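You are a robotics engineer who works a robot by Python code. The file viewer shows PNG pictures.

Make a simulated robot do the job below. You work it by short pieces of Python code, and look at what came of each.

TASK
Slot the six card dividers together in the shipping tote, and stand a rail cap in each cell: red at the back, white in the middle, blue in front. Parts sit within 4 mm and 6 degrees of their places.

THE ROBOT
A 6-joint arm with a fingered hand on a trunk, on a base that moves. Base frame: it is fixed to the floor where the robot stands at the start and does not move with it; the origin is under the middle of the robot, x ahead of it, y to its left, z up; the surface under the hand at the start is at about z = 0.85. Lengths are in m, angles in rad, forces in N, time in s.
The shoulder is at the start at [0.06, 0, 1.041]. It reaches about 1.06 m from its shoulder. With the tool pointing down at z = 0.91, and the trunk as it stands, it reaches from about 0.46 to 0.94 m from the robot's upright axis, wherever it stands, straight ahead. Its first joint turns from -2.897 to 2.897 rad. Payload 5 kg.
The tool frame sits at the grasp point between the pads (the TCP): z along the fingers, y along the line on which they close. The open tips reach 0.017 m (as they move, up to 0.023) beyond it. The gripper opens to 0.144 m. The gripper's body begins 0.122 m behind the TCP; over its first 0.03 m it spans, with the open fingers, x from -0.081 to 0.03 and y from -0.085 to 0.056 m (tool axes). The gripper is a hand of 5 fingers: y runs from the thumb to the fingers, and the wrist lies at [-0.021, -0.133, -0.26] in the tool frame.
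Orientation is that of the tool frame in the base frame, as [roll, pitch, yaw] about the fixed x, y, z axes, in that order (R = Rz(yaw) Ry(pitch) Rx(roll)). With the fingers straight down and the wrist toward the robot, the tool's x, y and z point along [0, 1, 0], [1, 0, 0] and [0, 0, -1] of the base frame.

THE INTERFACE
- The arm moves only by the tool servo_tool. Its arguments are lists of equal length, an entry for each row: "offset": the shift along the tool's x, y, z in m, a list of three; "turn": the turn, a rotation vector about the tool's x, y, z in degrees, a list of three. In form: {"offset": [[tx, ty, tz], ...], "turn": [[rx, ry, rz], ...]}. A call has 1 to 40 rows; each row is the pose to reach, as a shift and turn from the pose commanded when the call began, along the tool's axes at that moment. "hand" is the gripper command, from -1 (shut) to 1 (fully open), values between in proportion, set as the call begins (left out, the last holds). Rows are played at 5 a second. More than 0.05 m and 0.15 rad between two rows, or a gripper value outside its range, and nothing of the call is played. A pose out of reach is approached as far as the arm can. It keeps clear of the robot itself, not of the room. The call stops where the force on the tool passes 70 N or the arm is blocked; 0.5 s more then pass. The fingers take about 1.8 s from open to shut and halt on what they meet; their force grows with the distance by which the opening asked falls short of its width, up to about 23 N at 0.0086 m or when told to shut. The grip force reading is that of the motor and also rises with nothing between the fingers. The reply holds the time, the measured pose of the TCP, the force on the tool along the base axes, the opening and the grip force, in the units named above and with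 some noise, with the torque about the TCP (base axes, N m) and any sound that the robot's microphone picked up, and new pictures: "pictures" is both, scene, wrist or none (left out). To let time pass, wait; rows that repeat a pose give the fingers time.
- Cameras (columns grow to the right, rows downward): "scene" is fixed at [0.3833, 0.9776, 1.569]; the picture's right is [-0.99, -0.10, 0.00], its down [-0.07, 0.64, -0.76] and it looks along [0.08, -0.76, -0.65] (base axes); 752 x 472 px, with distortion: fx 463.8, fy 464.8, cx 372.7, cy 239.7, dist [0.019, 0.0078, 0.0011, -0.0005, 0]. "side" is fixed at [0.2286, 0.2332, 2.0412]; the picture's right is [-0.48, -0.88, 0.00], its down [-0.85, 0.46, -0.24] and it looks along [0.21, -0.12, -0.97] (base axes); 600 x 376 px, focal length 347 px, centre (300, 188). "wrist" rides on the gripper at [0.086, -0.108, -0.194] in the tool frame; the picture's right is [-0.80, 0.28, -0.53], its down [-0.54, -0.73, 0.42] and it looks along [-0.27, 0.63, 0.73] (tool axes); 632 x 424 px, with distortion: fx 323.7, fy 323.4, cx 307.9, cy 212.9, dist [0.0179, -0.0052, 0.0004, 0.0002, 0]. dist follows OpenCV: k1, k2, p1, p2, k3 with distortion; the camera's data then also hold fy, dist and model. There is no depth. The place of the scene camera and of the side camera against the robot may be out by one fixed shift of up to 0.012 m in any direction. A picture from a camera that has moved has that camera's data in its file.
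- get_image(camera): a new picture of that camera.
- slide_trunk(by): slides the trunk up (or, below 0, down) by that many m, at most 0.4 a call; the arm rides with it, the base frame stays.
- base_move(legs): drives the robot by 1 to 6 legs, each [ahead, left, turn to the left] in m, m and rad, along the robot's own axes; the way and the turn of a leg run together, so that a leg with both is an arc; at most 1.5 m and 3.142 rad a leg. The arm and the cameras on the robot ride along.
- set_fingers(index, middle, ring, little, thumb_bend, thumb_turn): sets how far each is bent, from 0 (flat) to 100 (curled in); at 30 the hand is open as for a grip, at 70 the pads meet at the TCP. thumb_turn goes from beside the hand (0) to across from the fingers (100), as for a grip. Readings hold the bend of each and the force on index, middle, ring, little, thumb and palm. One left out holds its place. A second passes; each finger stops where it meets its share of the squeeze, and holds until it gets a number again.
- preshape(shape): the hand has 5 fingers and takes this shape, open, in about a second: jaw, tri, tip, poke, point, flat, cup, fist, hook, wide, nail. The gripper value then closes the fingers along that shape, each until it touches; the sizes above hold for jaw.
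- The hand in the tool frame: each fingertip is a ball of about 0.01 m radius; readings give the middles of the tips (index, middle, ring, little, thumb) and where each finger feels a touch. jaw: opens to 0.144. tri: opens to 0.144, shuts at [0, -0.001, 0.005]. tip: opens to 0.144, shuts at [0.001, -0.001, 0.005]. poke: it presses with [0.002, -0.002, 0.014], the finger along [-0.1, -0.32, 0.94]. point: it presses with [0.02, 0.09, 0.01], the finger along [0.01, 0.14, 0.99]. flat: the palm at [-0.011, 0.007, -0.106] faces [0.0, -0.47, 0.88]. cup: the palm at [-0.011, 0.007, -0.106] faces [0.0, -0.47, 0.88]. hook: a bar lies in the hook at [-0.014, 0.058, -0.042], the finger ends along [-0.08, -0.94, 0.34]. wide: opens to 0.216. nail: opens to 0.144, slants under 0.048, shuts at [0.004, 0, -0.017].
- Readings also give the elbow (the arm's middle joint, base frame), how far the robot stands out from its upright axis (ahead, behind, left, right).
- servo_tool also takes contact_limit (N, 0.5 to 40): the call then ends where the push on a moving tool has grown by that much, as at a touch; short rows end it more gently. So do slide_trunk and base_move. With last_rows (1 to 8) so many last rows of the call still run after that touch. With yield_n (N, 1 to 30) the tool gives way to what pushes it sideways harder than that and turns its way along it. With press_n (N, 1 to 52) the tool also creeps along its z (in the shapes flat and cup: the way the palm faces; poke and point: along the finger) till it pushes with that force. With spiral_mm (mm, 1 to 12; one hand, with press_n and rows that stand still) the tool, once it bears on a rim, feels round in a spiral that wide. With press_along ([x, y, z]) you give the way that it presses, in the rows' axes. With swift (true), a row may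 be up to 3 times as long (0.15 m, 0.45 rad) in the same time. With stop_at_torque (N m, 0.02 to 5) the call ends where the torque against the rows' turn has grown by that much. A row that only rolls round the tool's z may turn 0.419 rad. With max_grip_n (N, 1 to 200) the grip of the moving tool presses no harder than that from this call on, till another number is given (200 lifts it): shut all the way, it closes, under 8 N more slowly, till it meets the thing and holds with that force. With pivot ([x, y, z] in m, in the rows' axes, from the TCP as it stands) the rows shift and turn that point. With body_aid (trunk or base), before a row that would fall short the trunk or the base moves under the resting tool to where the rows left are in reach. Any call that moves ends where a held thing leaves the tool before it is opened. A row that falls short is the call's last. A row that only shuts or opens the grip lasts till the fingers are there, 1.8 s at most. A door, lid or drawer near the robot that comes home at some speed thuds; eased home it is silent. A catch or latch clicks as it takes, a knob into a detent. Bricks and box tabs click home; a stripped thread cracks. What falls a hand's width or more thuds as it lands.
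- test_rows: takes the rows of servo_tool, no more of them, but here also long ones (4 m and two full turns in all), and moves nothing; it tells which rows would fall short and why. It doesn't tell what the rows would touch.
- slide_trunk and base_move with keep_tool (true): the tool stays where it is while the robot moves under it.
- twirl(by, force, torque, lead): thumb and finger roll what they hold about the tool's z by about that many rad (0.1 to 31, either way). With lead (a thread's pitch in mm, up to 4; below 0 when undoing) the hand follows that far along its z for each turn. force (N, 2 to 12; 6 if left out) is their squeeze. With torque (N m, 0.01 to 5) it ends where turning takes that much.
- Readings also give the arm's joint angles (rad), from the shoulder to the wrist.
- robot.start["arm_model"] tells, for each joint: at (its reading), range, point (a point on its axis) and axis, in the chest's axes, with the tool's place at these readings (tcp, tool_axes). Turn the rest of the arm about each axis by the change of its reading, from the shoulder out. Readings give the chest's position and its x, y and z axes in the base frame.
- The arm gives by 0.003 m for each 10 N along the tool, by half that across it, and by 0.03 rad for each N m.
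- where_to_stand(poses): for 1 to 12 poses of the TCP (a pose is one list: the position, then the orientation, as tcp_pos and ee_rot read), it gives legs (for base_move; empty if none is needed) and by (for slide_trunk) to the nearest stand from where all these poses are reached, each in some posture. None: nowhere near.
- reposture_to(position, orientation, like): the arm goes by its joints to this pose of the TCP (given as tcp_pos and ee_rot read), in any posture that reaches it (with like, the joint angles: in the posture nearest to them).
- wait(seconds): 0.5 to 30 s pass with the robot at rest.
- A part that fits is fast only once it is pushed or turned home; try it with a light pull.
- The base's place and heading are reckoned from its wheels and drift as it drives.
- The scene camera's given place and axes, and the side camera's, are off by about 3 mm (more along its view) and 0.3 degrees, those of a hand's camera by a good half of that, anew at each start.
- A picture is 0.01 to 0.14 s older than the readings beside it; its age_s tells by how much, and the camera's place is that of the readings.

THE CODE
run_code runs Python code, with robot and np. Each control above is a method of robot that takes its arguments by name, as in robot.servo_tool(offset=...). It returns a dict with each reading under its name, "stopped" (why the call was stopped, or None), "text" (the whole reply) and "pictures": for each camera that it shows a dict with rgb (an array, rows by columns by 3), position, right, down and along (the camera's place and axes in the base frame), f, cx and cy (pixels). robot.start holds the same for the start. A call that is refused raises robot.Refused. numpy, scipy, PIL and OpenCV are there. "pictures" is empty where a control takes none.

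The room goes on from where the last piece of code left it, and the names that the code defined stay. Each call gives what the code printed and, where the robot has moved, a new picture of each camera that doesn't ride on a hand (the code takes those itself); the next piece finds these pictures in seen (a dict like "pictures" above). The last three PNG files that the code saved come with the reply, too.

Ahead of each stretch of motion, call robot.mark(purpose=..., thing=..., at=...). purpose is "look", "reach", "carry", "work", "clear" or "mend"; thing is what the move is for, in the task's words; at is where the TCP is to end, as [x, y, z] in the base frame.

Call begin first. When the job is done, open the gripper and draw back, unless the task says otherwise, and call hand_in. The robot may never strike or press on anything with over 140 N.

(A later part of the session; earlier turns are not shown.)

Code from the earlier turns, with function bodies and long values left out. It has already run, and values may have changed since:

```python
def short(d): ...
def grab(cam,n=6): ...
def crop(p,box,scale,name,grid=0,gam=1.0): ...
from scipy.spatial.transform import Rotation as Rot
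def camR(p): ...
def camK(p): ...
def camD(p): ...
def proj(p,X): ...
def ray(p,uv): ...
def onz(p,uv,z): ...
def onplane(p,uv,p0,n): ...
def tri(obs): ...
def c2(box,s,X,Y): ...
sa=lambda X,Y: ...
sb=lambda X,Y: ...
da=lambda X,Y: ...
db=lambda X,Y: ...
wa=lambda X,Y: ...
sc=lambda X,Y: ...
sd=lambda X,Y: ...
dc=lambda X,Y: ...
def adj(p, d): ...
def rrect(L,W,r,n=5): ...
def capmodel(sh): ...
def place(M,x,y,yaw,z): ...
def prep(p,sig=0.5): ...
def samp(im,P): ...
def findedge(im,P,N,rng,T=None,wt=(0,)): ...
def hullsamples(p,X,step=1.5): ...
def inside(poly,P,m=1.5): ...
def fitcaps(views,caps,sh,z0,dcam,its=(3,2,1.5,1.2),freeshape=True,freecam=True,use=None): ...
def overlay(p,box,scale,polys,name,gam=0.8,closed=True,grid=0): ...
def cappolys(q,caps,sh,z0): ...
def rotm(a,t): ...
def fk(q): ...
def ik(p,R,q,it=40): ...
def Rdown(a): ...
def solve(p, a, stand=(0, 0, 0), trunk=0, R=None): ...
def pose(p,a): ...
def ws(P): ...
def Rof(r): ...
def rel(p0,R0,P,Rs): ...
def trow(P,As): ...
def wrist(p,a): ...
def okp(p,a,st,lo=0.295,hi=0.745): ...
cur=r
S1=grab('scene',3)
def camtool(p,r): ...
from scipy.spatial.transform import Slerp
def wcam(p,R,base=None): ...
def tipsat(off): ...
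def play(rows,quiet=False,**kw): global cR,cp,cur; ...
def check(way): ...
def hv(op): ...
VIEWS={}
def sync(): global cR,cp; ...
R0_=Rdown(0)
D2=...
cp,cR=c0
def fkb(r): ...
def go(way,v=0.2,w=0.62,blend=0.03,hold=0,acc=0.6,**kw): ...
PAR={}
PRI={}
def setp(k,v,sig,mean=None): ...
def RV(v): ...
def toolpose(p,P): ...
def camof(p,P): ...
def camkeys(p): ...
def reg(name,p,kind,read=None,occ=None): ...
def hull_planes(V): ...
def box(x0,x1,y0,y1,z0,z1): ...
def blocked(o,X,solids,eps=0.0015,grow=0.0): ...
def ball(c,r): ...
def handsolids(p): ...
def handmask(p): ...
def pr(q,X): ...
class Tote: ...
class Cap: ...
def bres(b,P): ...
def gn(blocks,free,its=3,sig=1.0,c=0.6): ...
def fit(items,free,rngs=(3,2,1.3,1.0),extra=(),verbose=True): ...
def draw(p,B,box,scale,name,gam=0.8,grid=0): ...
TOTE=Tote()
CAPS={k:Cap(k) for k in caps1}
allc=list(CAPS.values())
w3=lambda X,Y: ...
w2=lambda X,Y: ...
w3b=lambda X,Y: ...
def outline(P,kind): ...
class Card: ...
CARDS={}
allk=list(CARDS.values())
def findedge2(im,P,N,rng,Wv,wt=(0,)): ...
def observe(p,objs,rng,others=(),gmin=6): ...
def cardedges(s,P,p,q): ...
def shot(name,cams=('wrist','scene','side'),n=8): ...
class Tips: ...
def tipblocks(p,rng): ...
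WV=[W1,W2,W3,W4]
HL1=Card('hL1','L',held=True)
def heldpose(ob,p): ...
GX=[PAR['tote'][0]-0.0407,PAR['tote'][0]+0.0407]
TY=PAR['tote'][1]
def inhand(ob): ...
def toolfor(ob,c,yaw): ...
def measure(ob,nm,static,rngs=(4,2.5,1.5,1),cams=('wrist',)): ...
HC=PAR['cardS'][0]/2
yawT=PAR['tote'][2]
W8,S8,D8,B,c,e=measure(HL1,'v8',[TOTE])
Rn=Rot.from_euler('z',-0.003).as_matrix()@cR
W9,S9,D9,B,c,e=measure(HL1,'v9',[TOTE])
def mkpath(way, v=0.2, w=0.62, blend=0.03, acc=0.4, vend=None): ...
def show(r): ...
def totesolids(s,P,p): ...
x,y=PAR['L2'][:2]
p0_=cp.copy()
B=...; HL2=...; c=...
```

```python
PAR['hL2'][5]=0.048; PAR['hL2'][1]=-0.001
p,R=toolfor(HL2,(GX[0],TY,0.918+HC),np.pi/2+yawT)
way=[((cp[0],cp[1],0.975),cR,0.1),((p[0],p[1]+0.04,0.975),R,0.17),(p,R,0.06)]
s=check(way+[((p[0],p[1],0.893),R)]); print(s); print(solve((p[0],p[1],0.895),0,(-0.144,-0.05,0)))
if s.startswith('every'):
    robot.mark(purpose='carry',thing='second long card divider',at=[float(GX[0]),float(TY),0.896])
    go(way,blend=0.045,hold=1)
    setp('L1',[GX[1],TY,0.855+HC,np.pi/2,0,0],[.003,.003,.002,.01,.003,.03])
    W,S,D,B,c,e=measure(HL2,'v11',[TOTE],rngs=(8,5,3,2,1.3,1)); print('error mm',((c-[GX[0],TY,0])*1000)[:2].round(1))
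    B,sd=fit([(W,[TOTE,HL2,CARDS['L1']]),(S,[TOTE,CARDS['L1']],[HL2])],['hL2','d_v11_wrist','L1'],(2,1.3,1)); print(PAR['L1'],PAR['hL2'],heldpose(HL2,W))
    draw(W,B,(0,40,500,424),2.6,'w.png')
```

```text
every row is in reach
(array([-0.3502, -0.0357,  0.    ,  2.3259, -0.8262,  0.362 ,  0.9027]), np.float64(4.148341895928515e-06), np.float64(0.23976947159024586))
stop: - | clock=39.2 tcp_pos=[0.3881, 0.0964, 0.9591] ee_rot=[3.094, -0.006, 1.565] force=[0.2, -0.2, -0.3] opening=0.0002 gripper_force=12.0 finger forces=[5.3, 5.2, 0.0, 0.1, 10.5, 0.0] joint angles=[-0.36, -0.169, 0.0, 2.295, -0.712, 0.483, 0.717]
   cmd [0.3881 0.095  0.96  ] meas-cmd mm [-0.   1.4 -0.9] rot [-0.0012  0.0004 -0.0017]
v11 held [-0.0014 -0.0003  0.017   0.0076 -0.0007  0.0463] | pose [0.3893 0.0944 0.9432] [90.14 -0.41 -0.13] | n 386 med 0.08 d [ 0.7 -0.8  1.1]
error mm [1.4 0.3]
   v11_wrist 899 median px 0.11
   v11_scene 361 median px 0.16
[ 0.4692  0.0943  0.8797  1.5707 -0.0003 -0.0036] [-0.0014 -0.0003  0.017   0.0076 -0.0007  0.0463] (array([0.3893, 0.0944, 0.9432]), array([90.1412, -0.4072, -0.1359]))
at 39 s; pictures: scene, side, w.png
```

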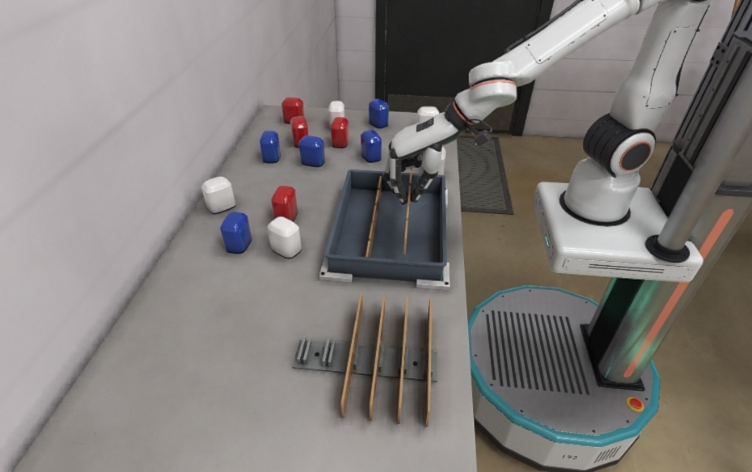

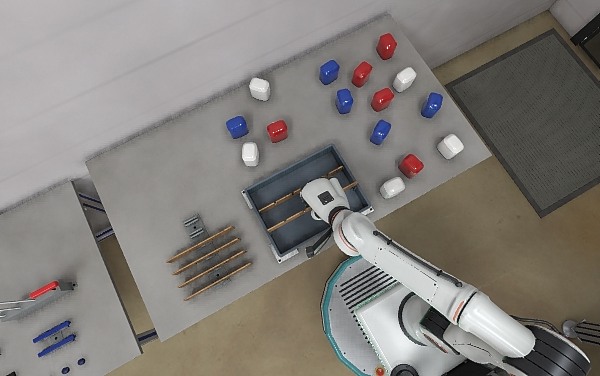

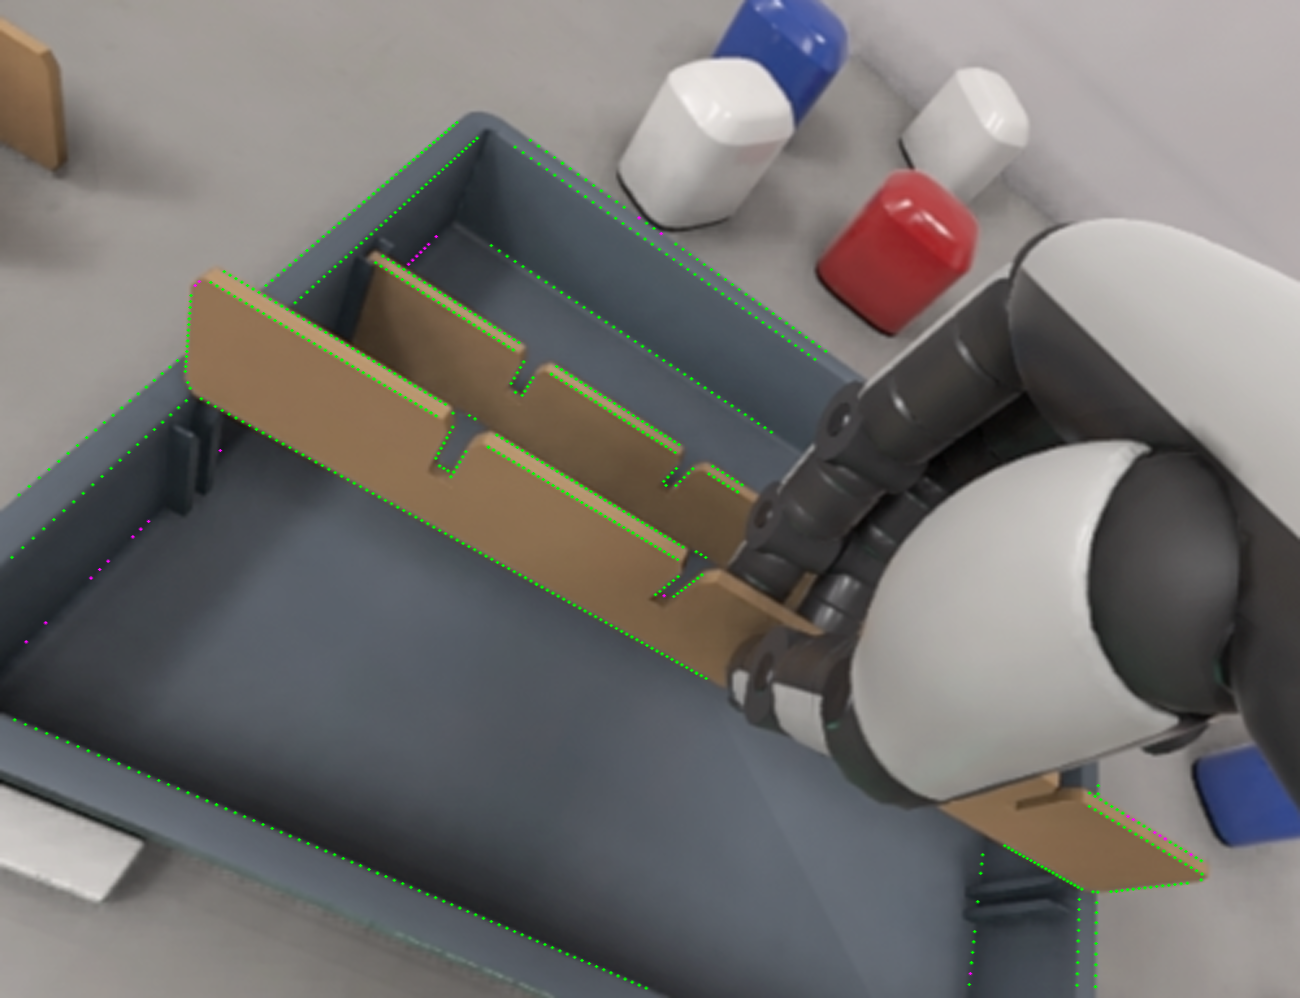

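```python
def insert(ob,nm,tx,ty,yaw,static,W,zin=0.893,zfl=0.855):
    # W: the picture taken over the place; half of the servo error seen there is allowed for
    t,Rm=toolpose(W,PAR); dp=(t-cp)*0.5; dp[2]=0; dR=RV(-0.5*Rot.from_matrix(Rm@cR.T).as_rotvec())
    p,R=toolfor(ob,(tx,ty,0.912+HC),yaw); p=p-dp; R=dR@R; h0=PAR[ob.key].copy()
    go([(p,R),(p+[0,0,zin-0.912],R)],v=0.02,w=0.1,acc=0.3,blend=0.003,contact_limit=4)
    st=cur['stopped']
    W,S,D,B,c,e=measure(ob,nm+'a',static); print('  error mm',((c-[tx,ty,0])*1000)[:2].round(1),'bottom',round(c[2]-HC,4))
    dh=PAR[ob.key]-h0
    if st or abs(dh[4])>0.015 or abs(dh[2])>0.002 or abs(dh[5])>0.06: print('NOT CLEAN',dh); return False,W,B
    rest=c[2]-HC-zfl
    go([(cp+[0,0,-(rest-0.006)],cR)],v=0.04,acc=0.3,contact_limit=5,quiet=True)
    if not cur['stopped']: go([(cp+[0,0,-0.010],cR)],v=0.012,acc=0.2,contact_limit=3,quiet=True)
    W,S,D,B,c,e=measure(ob,nm+'b',static,rngs=(2,1.3,1)); print('  error mm',((c-[tx,ty,0])*1000)[:2].round(1),'bottom',round(c[2]-HC,4))
    return abs(c[2]-HC-zfl)<0.002,W,B
ok,W,B=insert(HL2,'v12',GX[0],TY,np.pi/2+yawT,[TOTE,CARDS['L1']],W); print(ok)
draw(W,B,(0,0,550,424),2.4,'w.png')
```

```text
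stop: - | clock=41.1 tcp_pos=[0.3863, 0.0962, 0.936] ee_rot=[3.093, 0.004, 1.567] force=[-0.2, -0.8, 0.0] opening=0.0001 gripper_force=11.9 finger forces=[5.3, 5.1, 0.0, 0.0, 10.4, 0.0] joint angles=[-0.368, -0.134, 0.0, 2.328, -0.817, 0.431, 0.857]
   cmd [0.3872 0.0951 0.9347] meas-cmd mm [-0.9  1.1  1.3] rot [-0.0039 -0.0026  0.0035]
v12a held [-0.0014 -0.0003  0.0168  0.007   0.0003  0.0303] | pose [0.3873 0.0944 0.9191] [90.12  0.18 -1.08] | n 377 med 0.08 d [ 0.5 -0.4 -0.1]
  error mm [-0.6  0.3] bottom 0.8944
stop: stopped in row 6: the force on the tool changed by as much as was aske | clock=44.6 tcp_pos=[0.387, 0.097, 0.8959] ee_rot=[3.093, 0.004, 1.565] force=[-0.7, -0.3, -0.7] opening=0.0 gripper_force=12.0 finger forces=[5.9, 5.1, 0.0, 0.1, 11.1, 0.0] joint angles=[-0.368, -0.061, 0.0, 2.368, -1.038, 0.342, 1.138]
   cmd [0.3874 0.0957 0.8959] meas-cmd mm [-0.4  1.3  0. ] rot [-0.0042 -0.0024  0.0016]
v12b held [-0.0015 -0.0008  0.016   0.0046 -0.0012  0.0438] | pose [0.3877 0.0939 0.8803] [89.96  0.14 -0.31] | n 350 med 0.08 d [ 0.6 -1.5  0.4]
  error mm [-0.3 -0.1] bottom 0.8556
True
at 45 s; pictures: scene, side, w.png
```

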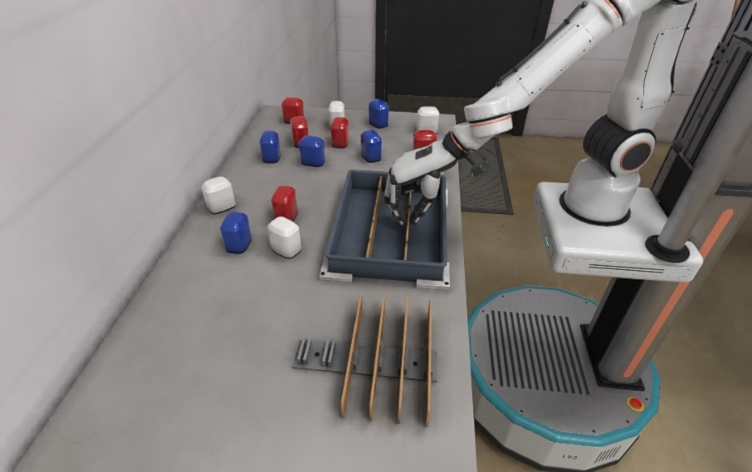

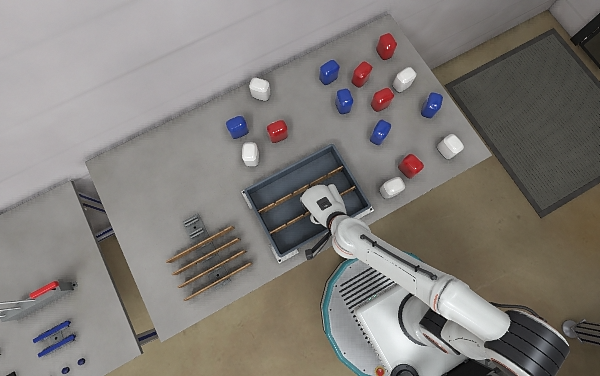

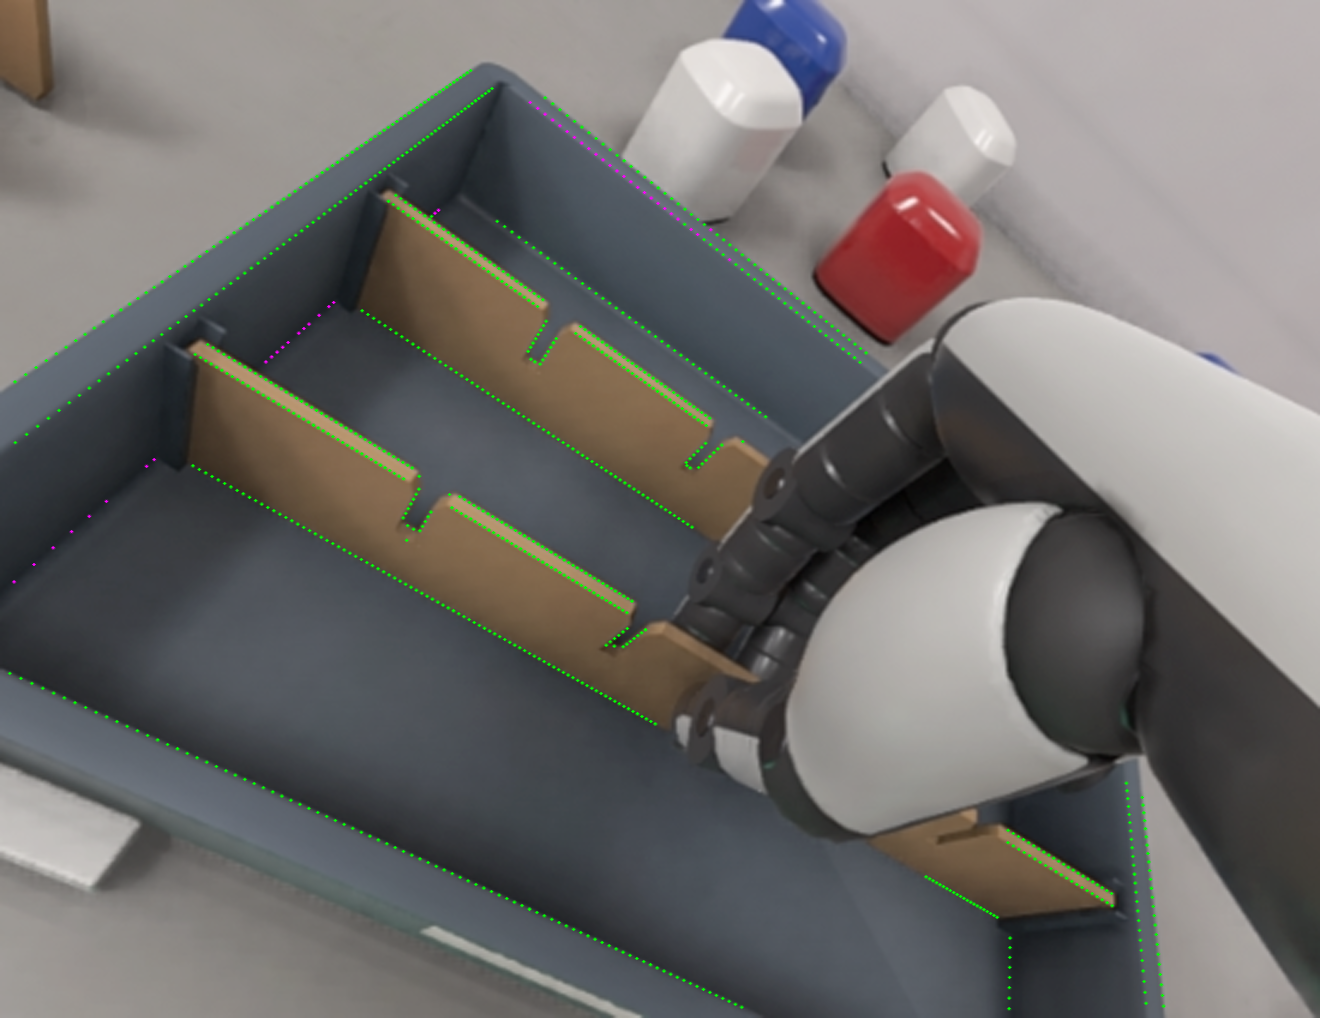

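```python
setp('L2',[GX[0],TY,0.8553+HC,np.pi/2,0,0],[.002,.002,.001,.01,.003,.03]); setp('L1',[GX[1],TY,0.8553+HC,np.pi/2,0,0],[.002,.002,.001,.01,.003,.03])
for i,k in enumerate(['S1','S2','S3','S4']): setp(k,[0.4668-0.045*i,0.4747,0.8802,np.pi/2,0,0],[.001,.001,.001,.005,.003,.02])
SY=TY+np.array([-1.5,-0.5,0.5,1.5])*0.0669; TX=PAR['tote'][0]; PL=[CARDS['L1'],CARDS['L2']]; HS={}
def release_card(thing):
    robot.mark(purpose='clear',thing=thing,at=[float(cp[0]),float(cp[1]),0.945])
    play([(cp,cR)],hand=hv(0.012),max_grip_n=200,quiet=True)
def fetch_short(k,thing):
    x,y=PAR[k][:2]; p0_=cp.copy(); Rm=cR.copy()
    robot.mark(purpose='reach',thing=thing,at=[float(x),float(y),0.897])
    way=[(p0_+[0,0,0.025],Rm,0.08),(p0_+[0,0.01,0.055],Rm,0.12),((x,y-0.03,0.955),R0_,0.2),((x+0.0004,y,0.925),R0_,0.08),((x+0.0004,y,0.897),R0_,0.04)]
    s=check(way)
    if not s.startswith('every'): print(s); return False
    go(way,blend=0.04,acc=0.4,w=0.7)
    if cur['stopped'] or max(cur['finger forces'])>1: return False
    play([(cp,cR)],hand=-1,max_grip_n=12)
    setp('h'+k,[0,0,0.016,0,0,0],[.005,.003,.005,.1,.1,.15]); HS[k]=Card('h'+k,'S',held=True)
    W,S,D,B,c,e=measure(HS[k],'g'+k,[CARDS[j] for j in CARDS if j[0]=='S' and j>k])
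    return cur['finger forces'][4]>3 and np.abs(PAR['h'+k][3:]).max()<0.05
def carry_short(k,ty,thing):
    ob=HS[k]; PAR[ob.key][5]=0.046; PAR[ob.key][1]=-0.0007
    p,R=toolfor(ob,(TX,ty,0.917+HC),yawT)
    way=[((cp[0],cp[1],0.975),cR,0.1),((p[0],p[1]+0.02,0.975),R,0.17),(p,R,0.05)]
    s=check(way+[((p[0],p[1],0.893),R)])
    if not s.startswith('every'): print(s); return None
    robot.mark(purpose='carry',thing=thing,at=[float(TX),float(ty),0.896])
    go(way,blend=0.04,w=0.65,hold=1)
    W,S,D,B,c,e=measure(ob,'o'+k,[TOTE]+PL,rngs=(6,4,2.5,1.3,1)); print('  error mm',((c-[TX,ty,0])*1000)[:2].round(1))
    return W,S,D,B
release_card('second long card divider')
if fetch_short('S1','first short card divider'):
    W,S,D,B=carry_short('S1',SY[0],'first short card divider')
    B,sd=fit([(W,[TOTE,HS['S1']]+PL),(D,[TOTE]+PL,[HS['S1']])],['hS1','d_'+W['name'],'L1','L2'],(2,1.3,1)); print(PAR['L1'],PAR['L2'],heldpose(HS['S1'],W),PAR['d_'+W['name']])
    draw(W,B,(0,0,550,424),2.4,'w.png')
```

```text
stop: - | clock=51.0 tcp_pos=[0.468, 0.4757, 0.8962] ee_rot=[-3.139, 0.001, 1.571] force=[0.2, 0.4, 0.5] opening=0.0112 gripper_force=0.1 finger forces=[0.0, 0.0, 0.1, 0.0, 0.1, 0.1] joint angles=[-0.876, 0.71, 0.0, 1.262, -0.93, 0.983, 0.99]
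   cmd [0.4672 0.4747 0.897 ] meas-cmd mm [ 0.8  1.  -0.8] rot [-0.001   0.0026  0.0002]
stop: - | clock=52.5 tcp_pos=[0.468, 0.4757, 0.8957] ee_rot=[-3.139, 0.001, 1.571] force=[0.9, 0.4, -1.1] mean force=[0.06, -0.07, 0.32] opening=0.001 gripper_force=11.4 finger forces=[5.5, 5.8, 0.0, 0.0, 11.2, 0.0] joint angles=[-0.876, 0.712, 0.0, 1.262, -0.93, 0.983, 0.99]
   cmd [0.4672 0.4747 0.897 ] meas-cmd mm [ 0.8  1.  -1.3] rot [-0.001   0.0026  0.0002]
gS1 held [-0.0019 -0.0001  0.0158 -0.0074 -0.0098  0.0103] | pose [0.4671 0.4747 0.8802] [89.54 -0.49  0.87] | n 210 med 0.08 d [-0.7  0.8  0.2]
stop: - | clock=57.7 tcp_pos=[0.4291, -0.0074, 0.9589] ee_rot=[3.094, 0.009, 0.008] force=[0.1, 0.7, 0.1] opening=0.0003 gripper_force=12.0 finger forces=[5.6, 5.5, 0.0, 0.1, 11.3, 0.1] joint angles=[-0.361, 0.304, 0.0, 1.744, -1.166, 1.703, 1.613]
   cmd [ 0.4307 -0.0063  0.9575] meas-cmd mm [-1.6 -1.1  1.4] rot [-0.0017 -0.0011  0.0012]
oS1 held [-0.0021 -0.001   0.0152 -0.0092  0.0014  0.0563] | pose [ 0.4271 -0.0089  0.9433] [-0.15  0.73  0.43] | n 212 med 0.09 d [ 0.2 -1.8 -0.4]
  error mm [-1.6 -2.6]
   oS1_wrist 844 median px 0.09
   oS1_side 136 median px 0.18
[ 0.4685  0.0949  0.88    1.5709  0.     -0.0009] [ 0.3879  0.0953  0.8799  1.5733 -0.     -0.0043] (array([ 0.4267, -0.0086,  0.9436]), array([-0.0883,  0.5344,  0.4676])) [-0.0001 -0.0015 -0.0001 -0.0005 -0.0006 -0.0003]
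at 58 s; pictures: scene, side, w.png
```

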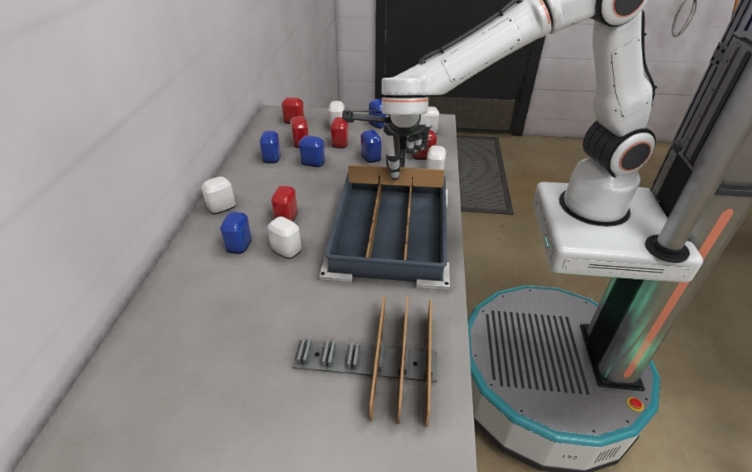

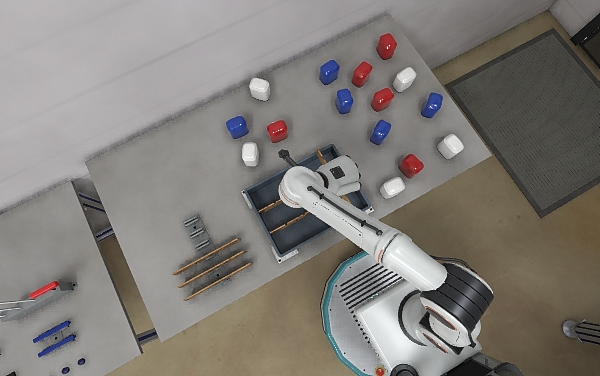

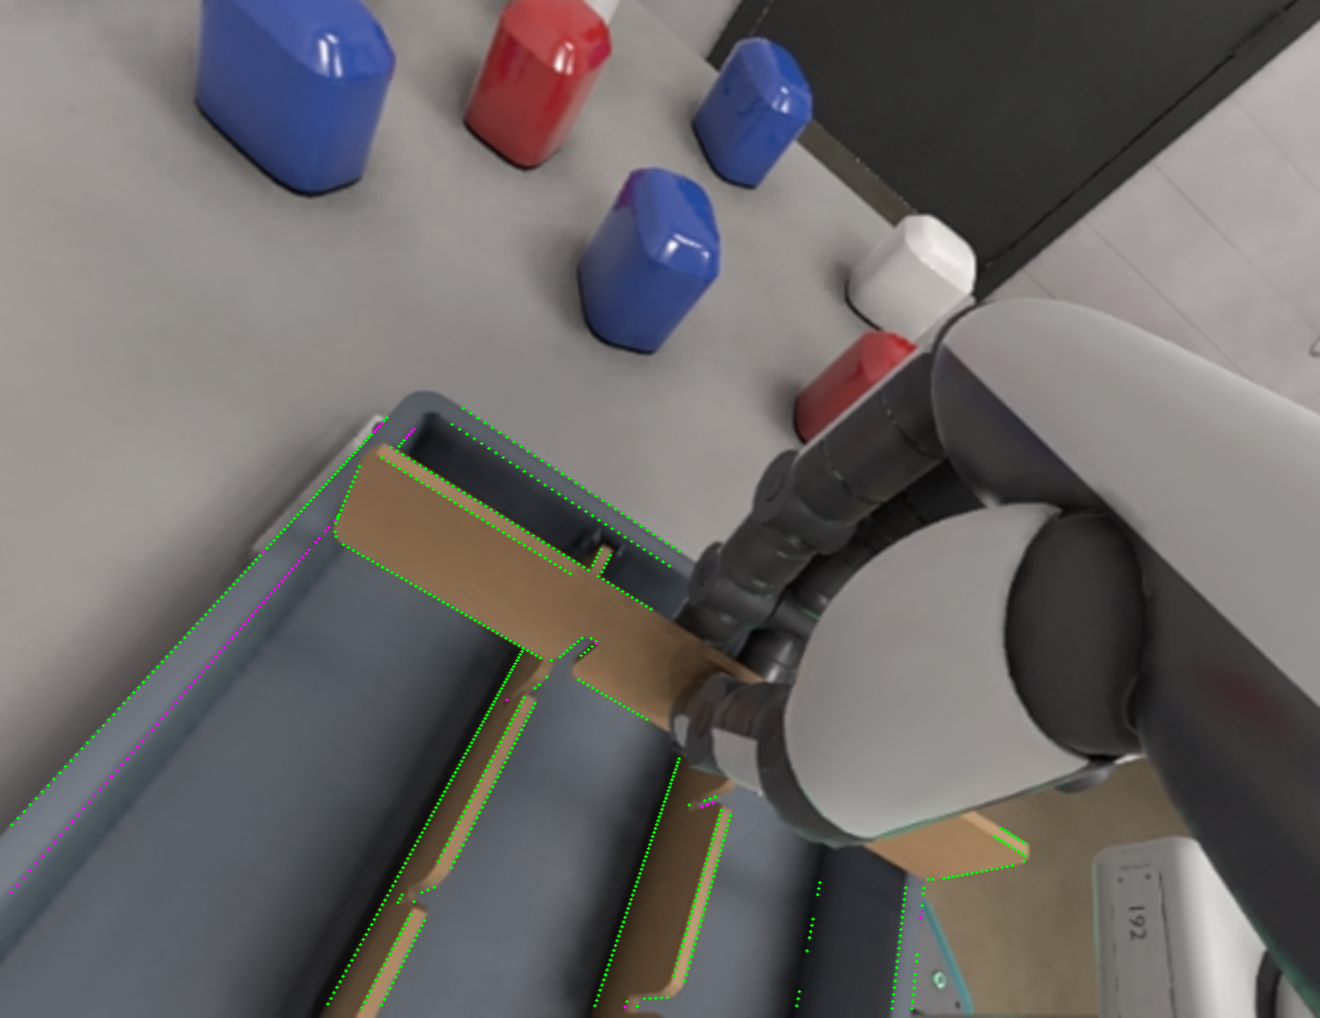

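```python
Wo=W
rackL=[Card('rL1','L'),Card('rL2','L'),Card('rS1','S')]
for k,x in zip(['rL1','rL2','rS1'],[0.5568,0.5117,0.4668]): setp(k,[x,0.4748,0.880,np.pi/2,0,0],[.003,.003,.002,.01,.003,.03])
rack0=rackL+[CARDS[k] for k in('S2','S3','S4')]
for k in ('S2','S3','S4'): PRI[k]=(PRI[k][0],np.array([.003,.003,.002,.01,.003,.03]))
W11=VIEWS['v11_wrist']; setp('hL2b',[-0.0014,-0.0003,0.017,0.0076,-0.0007,0.0463],[.005,.003,.005,.1,.1,.15]); HL2b=Card('hL2b','L',held=True)
def tote_edges(s,P,p,q):
    V=s.verts(P,p); c=V[:4].mean(0); E=[]
    for i in range(4):
        j=(i+1)%4; m=(V[i]+V[j])/2; far=(m-c)@(m-q['position'])/np.linalg.norm(m-c)/np.linalg.norm(m-q['position'])
        if abs(far)>0.1 and not 0<far<0.2: E.append((i,j,0.03,0.97,1.0 if far<0 else 0.5))
        if far>0.0: E.append((4+i,4+j,0.06,0.94,1.0))
    return E
Tote.edges=tote_edges
items=[(p,[TOTE]+allc+rack0) for p in WV+[S1,D2]]+[(W11,[TOTE,HL2b,CARDS['L1']]+allc),(Wo,[TOTE,HS['S1']]+PL+allc),(VIEWS['oS1_scene'],[TOTE,HS['S1']]+PL),(VIEWS['oS1_side'],[TOTE,HS['S1']]+PL)]
WV2=WV+[W11,Wo]
free2=['cal','scene','side','tote','toteS','capS','z0','cardS','lenL','lenS','tipR','hL2b','hS1','L1','L2']+list(CAPS)+[o.key for o in rack0]+['d_'+p['name'] for p in WV2]+['t_'+p['name'] for p in WV]
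PAR['toteS'][4]=0.8553; PRI['toteS'][0][4]=0.8553; PRI['toteS'][1][4]=0.001
for rng in (1.5,1.0):
    TB=[b for p in WV for b in tipblocks(p,1.3)]
    B,sdv=fit(items,free2,(rng,),extra=TB,verbose=rng<1.2)
for k in free2:
    if k not in CAPS and k[:2]!='t_': print(k,PAR[k],sdv[k][:3])
print(heldpose(HS['S1'],Wo))
draw(Wo,B,(0,0,550,424),2.4,'w.png'); draw(VIEWS['oS1_scene'],B,(320,140,470,290),7,'a.png',0.7)
```

```text
v1_wrist 509 median px 0.23
   v2_wrist 641 median px 0.17
   v3_wrist 708 median px 0.1
   v4_wrist 1079 median px 0.07
   v1_scene 2604 median px 0.17
   v2_side 1419 median px 0.13
   v11_wrist 1023 median px 0.1
   oS1_wrist 1047 median px 0.1
   oS1_scene 471 median px 0.17
   oS1_side 155 median px 0.16
cal [ 0.0011  0.0015  0.0003 -0.0032  0.0023  0.0019] [0.0005 0.0006 0.0007]
scene [-0.0035 -0.0049  0.0001  0.0028  0.0048  0.006 ] [0.0015 0.0017 0.0017]
side [ 0.0003 -0.002  -0.0027  0.0019  0.0049 -0.0049] [0.0035 0.0033 0.0026]
tote [ 0.4289  0.0943 -0.0002] [0.0005 0.0005 0.0015]
toteS [0.1198 0.1648 0.9106 0.0089 0.8553] [0.0002 0.0003 0.0006]
capS [0.066  0.048  0.0149 0.0652 0.0755 0.0069] [0.0003 0.0003 0.0005]
z0 [0.8513] [0.0007]
cardS [0.0497 0.0041 0.0021 0.0062 0.0028 0.0052 0.0046 0.026 ] [0.0005 0.     0.0004]
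lenL [0.1638 0.067 ] [0.0004 0.0002]
lenS [0.1187 0.0812] [0.0005 0.0011]
tipR [0.0094] [0.0003]
hL2b [-0.0012  0.0002  0.017   0.0071  0.0002  0.0446] [0.0004 0.0005 0.0008]
hS1 [-0.0018 -0.0005  0.015  -0.0106  0.0038  0.0541] [0.0006 0.0006 0.001 ]
L1 [ 0.4687  0.0949  0.88    1.5702 -0.      0.0004] [0.0005 0.0006 0.0006]
L2 [ 0.388   0.0955  0.8797  1.5737 -0.0001 -0.0017] [0.0006 0.0007 0.0008]
rL1 [ 0.5571  0.4752  0.8793  1.571  -0.0003 -0.0065] [0.0007 0.0008 0.0008]
rL2 [ 0.5121  0.4751  0.8795  1.571  -0.0003 -0.0034] [0.0007 0.0008 0.0008]
rS1 [ 0.4671  0.4749  0.8798  1.5715 -0.0001 -0.0047] [0.0007 0.0009 0.0015]
S2 [ 0.4222  0.4749  0.8803  1.5721  0.     -0.0089] [0.0009 0.0027 0.0019]
S3 [0.3768 0.4748 0.8802 1.5706 0.     0.0027] [0.0009 0.0029 0.0019]
S4 [0.3316 0.4747 0.8804 1.5685 0.0001 0.0004] [0.0009 0.0028 0.0018]
d_v1_wrist [ 0.0004 -0.      0.0008 -0.0004 -0.0009  0.0004] [0.0007 0.0007 0.0007]
d_v2_wrist [-0.0005 -0.     -0.0003 -0.0009  0.0003 -0.0004] [0.0005 0.0005 0.0005]
d_v3_wrist [-0.      0.0009 -0.      0.0007  0.0006  0.0001] [0.0005 0.0005 0.0005]
d_v4_wrist [-0.0002 -0.0003 -0.0008  0.0006 -0.0001  0.0002] [0.0007 0.0008 0.0006]
d_v11_wrist [ 0.0005 -0.0003  0.0009  0.0001 -0.0011  0.0005] [0.0004 0.0004 0.0004]
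d_oS1_wrist [ 0.     -0.0007 -0.0002  0.0004 -0.0003 -0.0016] [0.0006 0.0006 0.0005]
(array([ 0.4272, -0.0083,  0.9437]), array([-0.2486,  0.6892,  0.3925]))
at 58 s; pictures: w.png, a.png
```

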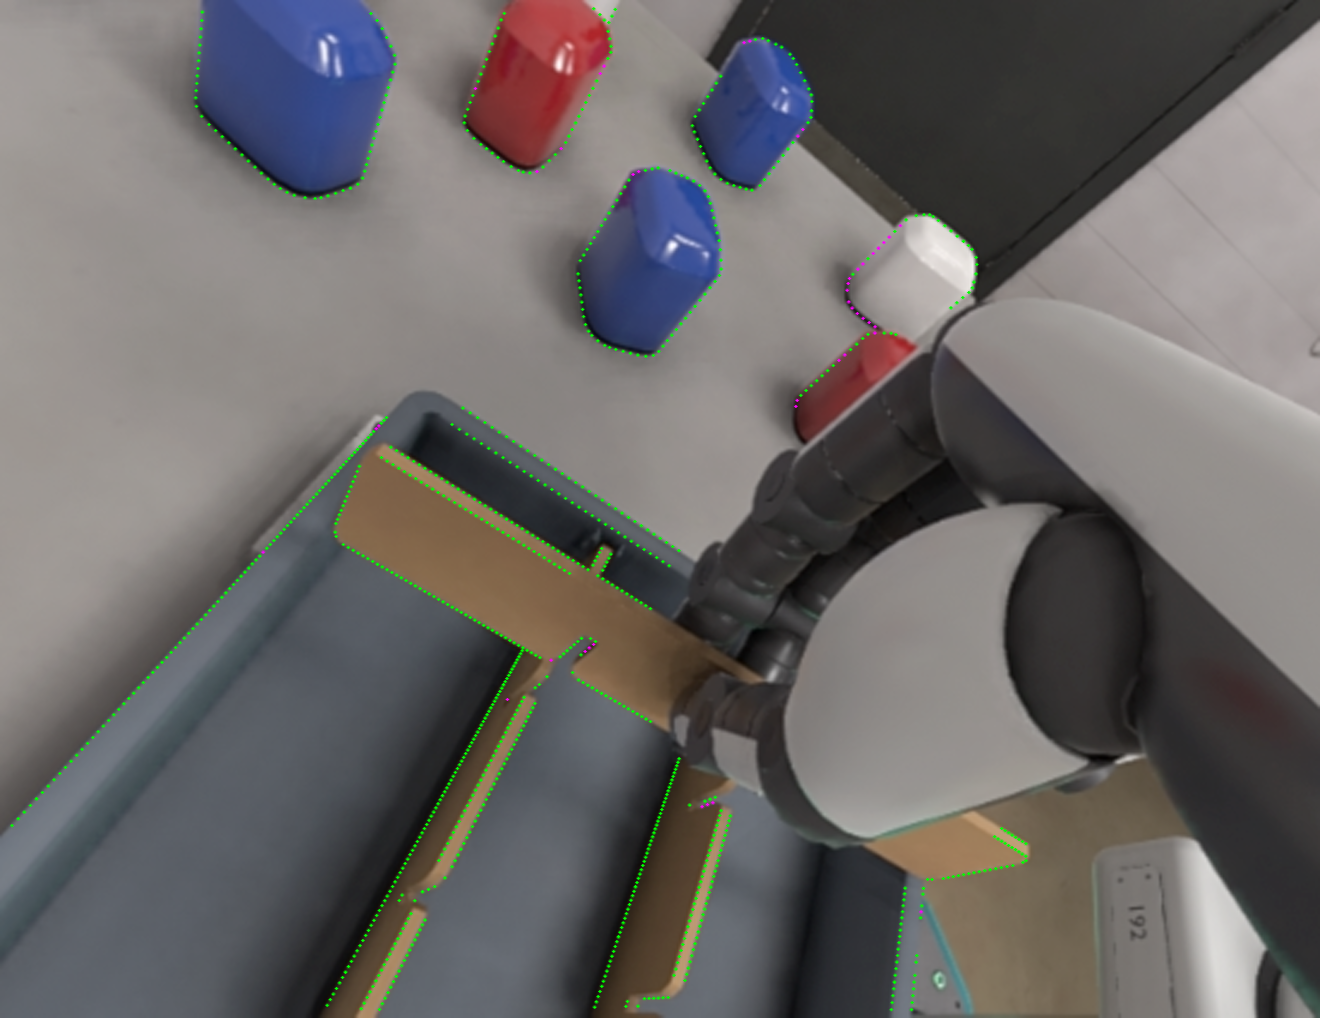

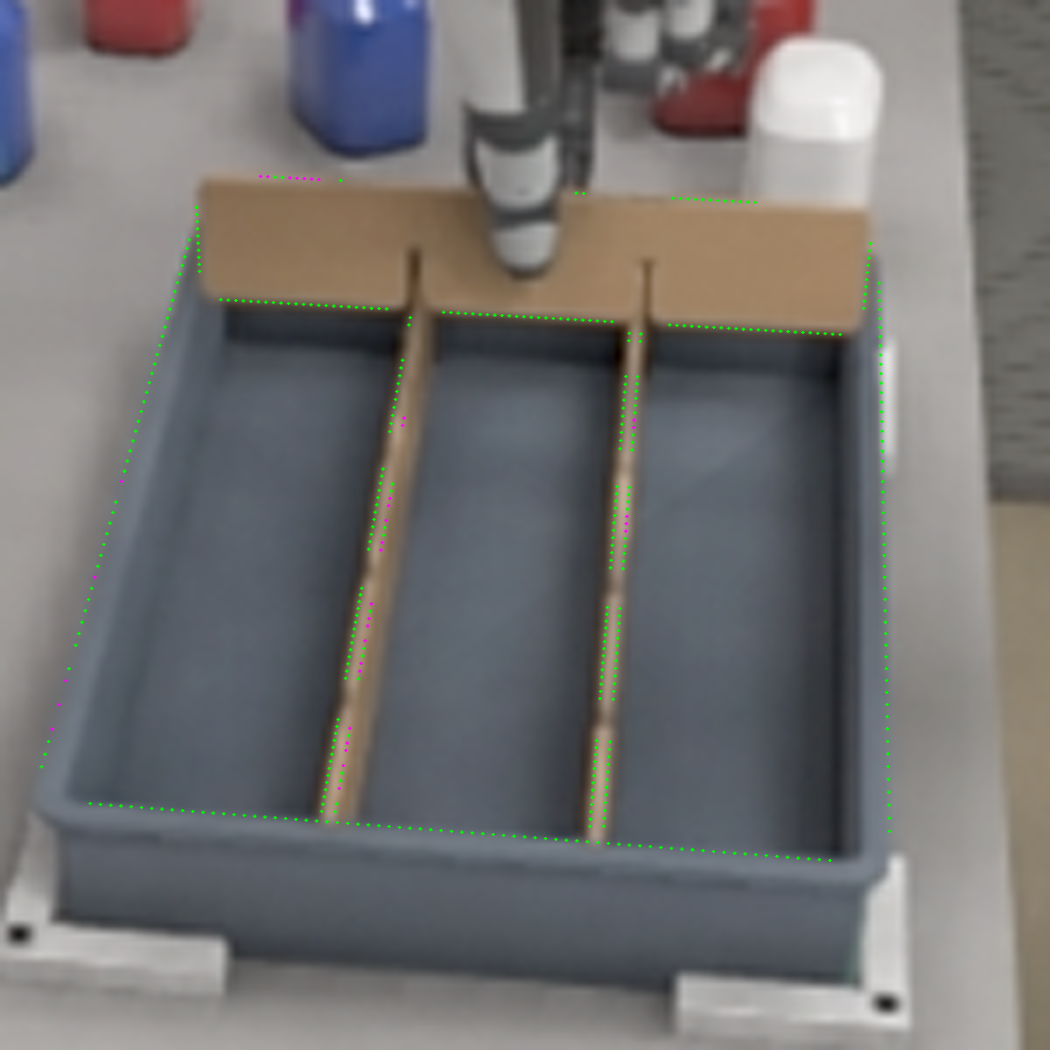

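```python
HC=PAR['cardS'][0]/2; TX=0.4286; TY=0.0950; yawT=0.0; SY=TY+np.array([-1.5,-0.5,0.5,1.5])*0.067
def insert_short(ob,nm,tx,ty,yaw,static,W,zin=0.884,zfl=0.8553):
    t,Rm=toolpose(W,PAR); dp=(t-cp)*0.5; dp[2]=0; dR=RV(-0.5*Rot.from_matrix(Rm@cR.T).as_rotvec())
    p,R=toolfor(ob,(tx,ty,0.912+HC),yaw); p=p-dp; R=dR@R; h0=PAR[ob.key].copy()
    go([(p,R,0.015),(p+[0,0,zin-0.912],R,0.025)],w=0.1,acc=0.3,blend=0.003,contact_limit=4)
    st=cur['stopped']
    W,S,D,B,c,e=measure(ob,nm+'a',static); err=(c-[tx,ty,0])*[1,1,0]; print('  error mm',(err*1000)[:2].round(1),'bottom',round(c[2]-HC,4))
    dh=PAR[ob.key]-h0
    if st or abs(dh[4])>0.02 or abs(dh[2])>0.002 or abs(dh[5])>0.06 or np.abs(err).max()>0.003: print('NOT CLEAN',dh); return False,W,B
    rest=c[2]-HC-zfl; p=cp-0.6*err
    go([(p+[0,0,-0.004],cR,0.012),(p+[0,0,-(rest-0.005)],cR,0.025),(p+[0,0,-(rest+0.004)],cR,0.012)],acc=0.2,blend=0.003,contact_limit=4,quiet=True)
    W,S,D,B,c,e=measure(ob,nm+'b',static,rngs=(2,1.3,1)); print('  error mm',((c-[tx,ty,0])*1000)[:2].round(1),'bottom',round(c[2]-HC,4))
    return abs(c[2]-HC-zfl)<0.002,W,B
ok,W,B=insert_short(HS['S1'],'iS1',TX,SY[0],yawT,[TOTE]+PL,Wo); print(ok)
draw(W,B,(0,0,550,424),2.4,'w.png')
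```

```text
stop: - | clock=60.0 tcp_pos=[0.4309, -0.0045, 0.926] ee_rot=[3.087, 0.003, 0.009] force=[0.2, -0.2, -0.8] opening=0.0 gripper_force=11.9 finger forces=[5.2, 5.1, 0.0, 0.0, 10.3, 0.0] joint angles=[-0.37, 0.346, 0.0, 1.777, -1.152, 1.634, 1.703]
   cmd [ 0.4311 -0.0043  0.9239] meas-cmd mm [-0.2 -0.2  2.1] rot [-0.0011  0.0055 -0.0019]
iS1a held [-0.0019 -0.0008  0.0149 -0.0088  0.0006  0.0466] | pose [ 0.4283 -0.0055  0.9108] [-0.09  0.05 -0.54] | n 207 med 0.07 d [-0.7 -0.9 -0.2]
  error mm [-0.3  0. ] bottom 0.886
stop: stopped in row 11: the force on the tool changed by as much as was ask | clock=62.7 tcp_pos=[0.432, -0.0037, 0.8945] ee_rot=[3.087, 0.001, 0.009] force=[-0.2, -0.5, 1.5] opening=0.0 gripper_force=12.4 finger forces=[5.5, 5.4, 0.1, 0.0, 10.7, 0.1] joint angles=[-0.372, 0.389, 0.0, 1.799, -1.134, 1.566, 1.773]
   cmd [ 0.4316 -0.0044  0.8937] meas-cmd mm [0.4 0.7 0.8] rot [-0.001   0.0036 -0.0019]
iS1b held [-0.0015 -0.0007  0.0152 -0.0051  0.0022  0.049 ] | pose [ 0.4292 -0.004   0.8804] [ 0.2  -0.35 -0.25] | n 189 med 0.06 d [-1.3 -0.2  1.1]
  error mm [0.6 1.5] bottom 0.8555
True
at 63 s; pictures: scene, side, w.png
```

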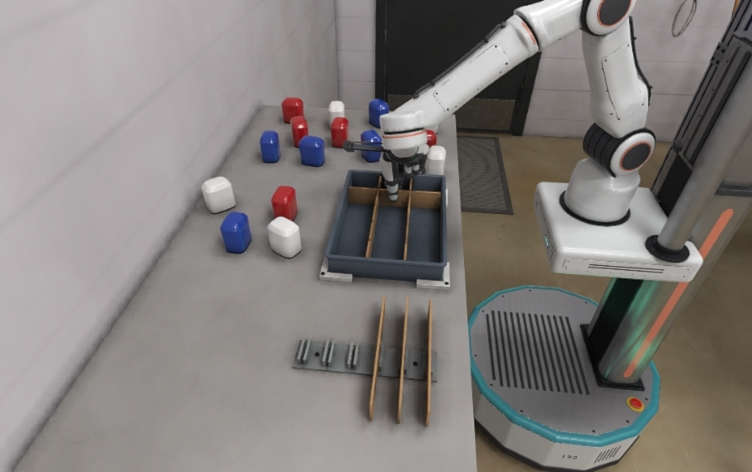

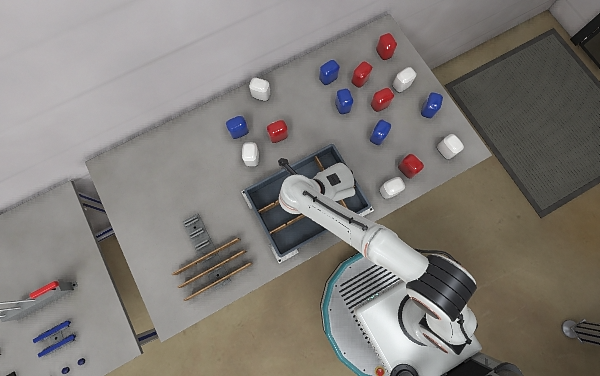

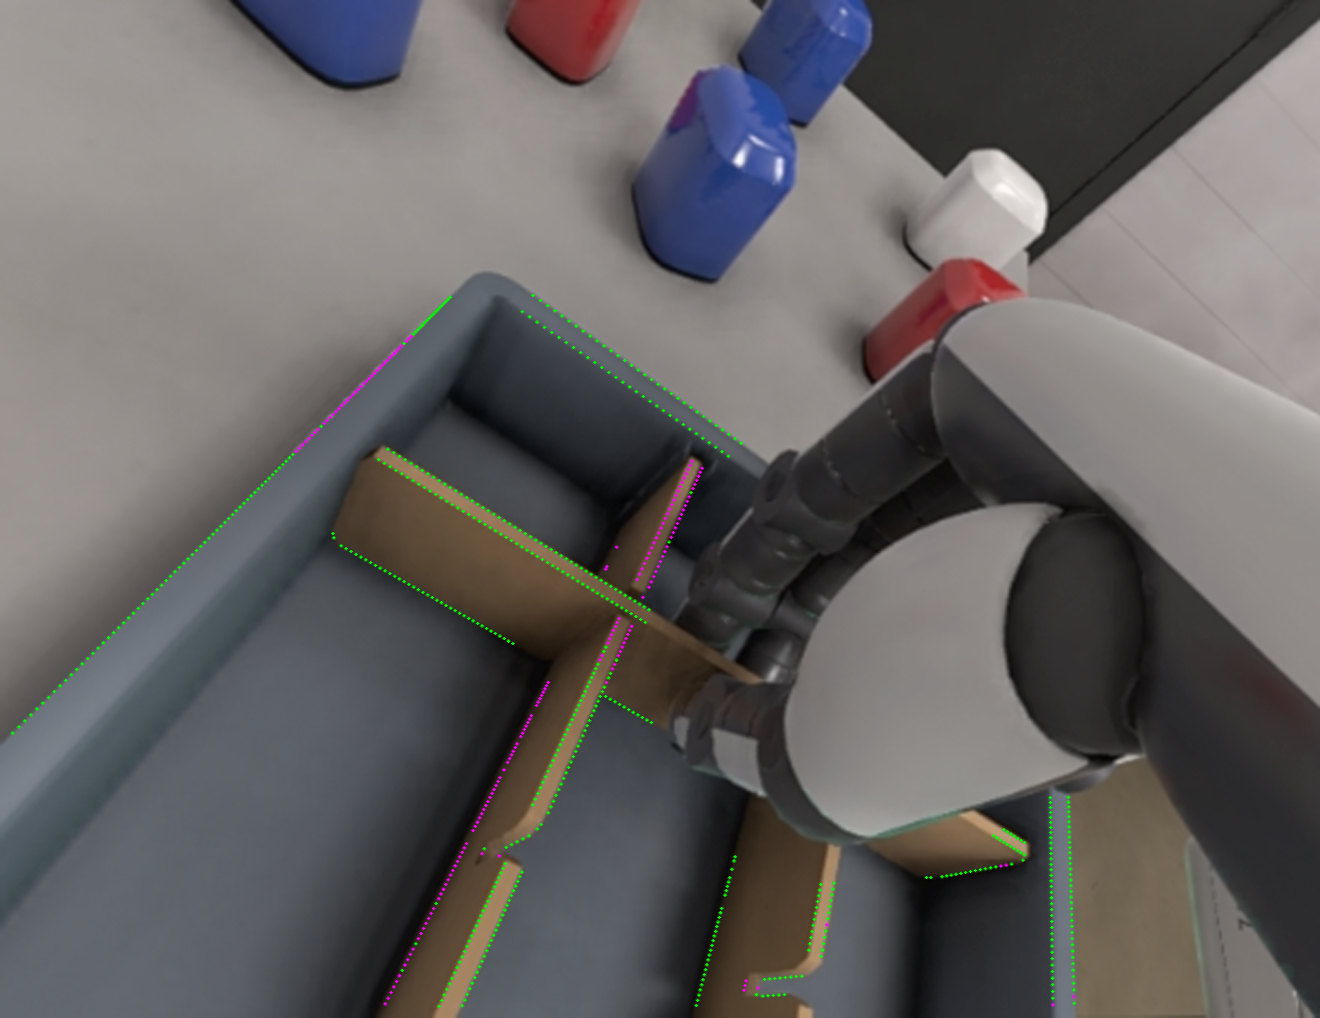

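```python
def measure(ob,nm,static,rngs=(4,2.5,1.5,1),cams=('wrist',)):
    W,S,D=shot(nm); fr=[ob.key,'d_'+W['name']]; loose=[o.key for o in static if isinstance(o,Card)]
    fit([(W,[ob]+static)],fr,rngs[:-1],verbose=False)
    B,sd=fit([(W,[ob]+static)],fr+loose,(rngs[-1]*1.2,rngs[-1]),verbose=False)
    c,e=heldpose(ob,W); r=np.concatenate([bres(b,PAR) for b in B if b['ob'] is ob])
    print(nm,'held',PAR[ob.key],'| pose',c,e.round(2),'| n',len(r),'med',np.median(np.abs(r)).round(2),'d',(PAR['d_'+W['name']][:3]*1000).round(1))
    return W,S,D,B,c,e
def placed_short(k,y):
    setp(k,[TX,y,0.8553+HC,0,0,0],[.0007,.001,.0004,.01,.002,.02]); PL.append(CARDS[k])
for k,x in (('L1',TX+0.0407),('L2',TX-0.0407)): setp(k,[x,TY,0.8553+HC,np.pi/2,0,0],[.0006,.0008,.0004,.004,.002,.02])
for i,k in enumerate(['S2','S3','S4']): setp(k,[0.4221-0.045*i,0.4749,0.8798,np.pi/2,0,0],[.0005,.0005,.0005,.005,.003,.02])
def do_short(k,j,thing):
    if not fetch_short(k,thing): return False
    o=carry_short(k,SY[j],thing)
    if o is None: return False
    print('  long ones',PAR['L1'][:2],PAR['L2'][:2])
    ty=(PAR['L1'][1]+PAR['L2'][1])/2+(j-1.5)*0.067
    ok,W,B=insert_short(HS[k],'i'+k,TX,ty,yawT,[TOTE]+PL,o[0]); draw(W,B,(0,0,550,424),2.4,'w.png')
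    if ok: placed_short(k,SY[j])
    return ok
placed_short('S1',SY[0])
release_card('first short card divider')
print(do_short('S2',1,'second short card divider'))
```

```text
stop: - | clock=69.3 tcp_pos=[0.4217, 0.4754, 0.8972] ee_rot=[-3.141, 0.006, 1.57] force=[-0.4, -0.4, -0.2] opening=0.0106 gripper_force=0.1 finger forces=[0.0, 0.0, 0.1, 0.1, 0.0, 0.0] joint angles=[-0.934, 0.627, 0.0, 1.4, -0.972, 0.976, 1.091]
   cmd [0.4225 0.4749 0.897 ] meas-cmd mm [-0.8  0.5  0.2] rot [-0.006   0.0006 -0.0008]
stop: - | clock=70.2 tcp_pos=[0.422, 0.4753, 0.8974] ee_rot=[-3.141, 0.006, 1.57] force=[0.2, -0.3, 0.0] mean force=[0.26, -0.11, 0.63] opening=0.0 gripper_force=11.8 finger forces=[2.8, 3.7, 0.0, 0.1, 6.1, 0.0] joint angles=[-0.934, 0.627, 0.0, 1.4, -0.972, 0.976, 1.093]
   cmd [0.4225 0.4749 0.897 ] meas-cmd mm [-0.5  0.4  0.4] rot [-0.006   0.0006 -0.0008]
gS2 held [-0.0011  0.0004  0.0178  0.0003  0.0038 -0.0512] | pose [0.4214 0.4749 0.8798] [89.95  0.54 -2.89] | n 210 med 0.11 d [-1.   0.8  0.1]
False
at 70 s; pictures: scene, side
```

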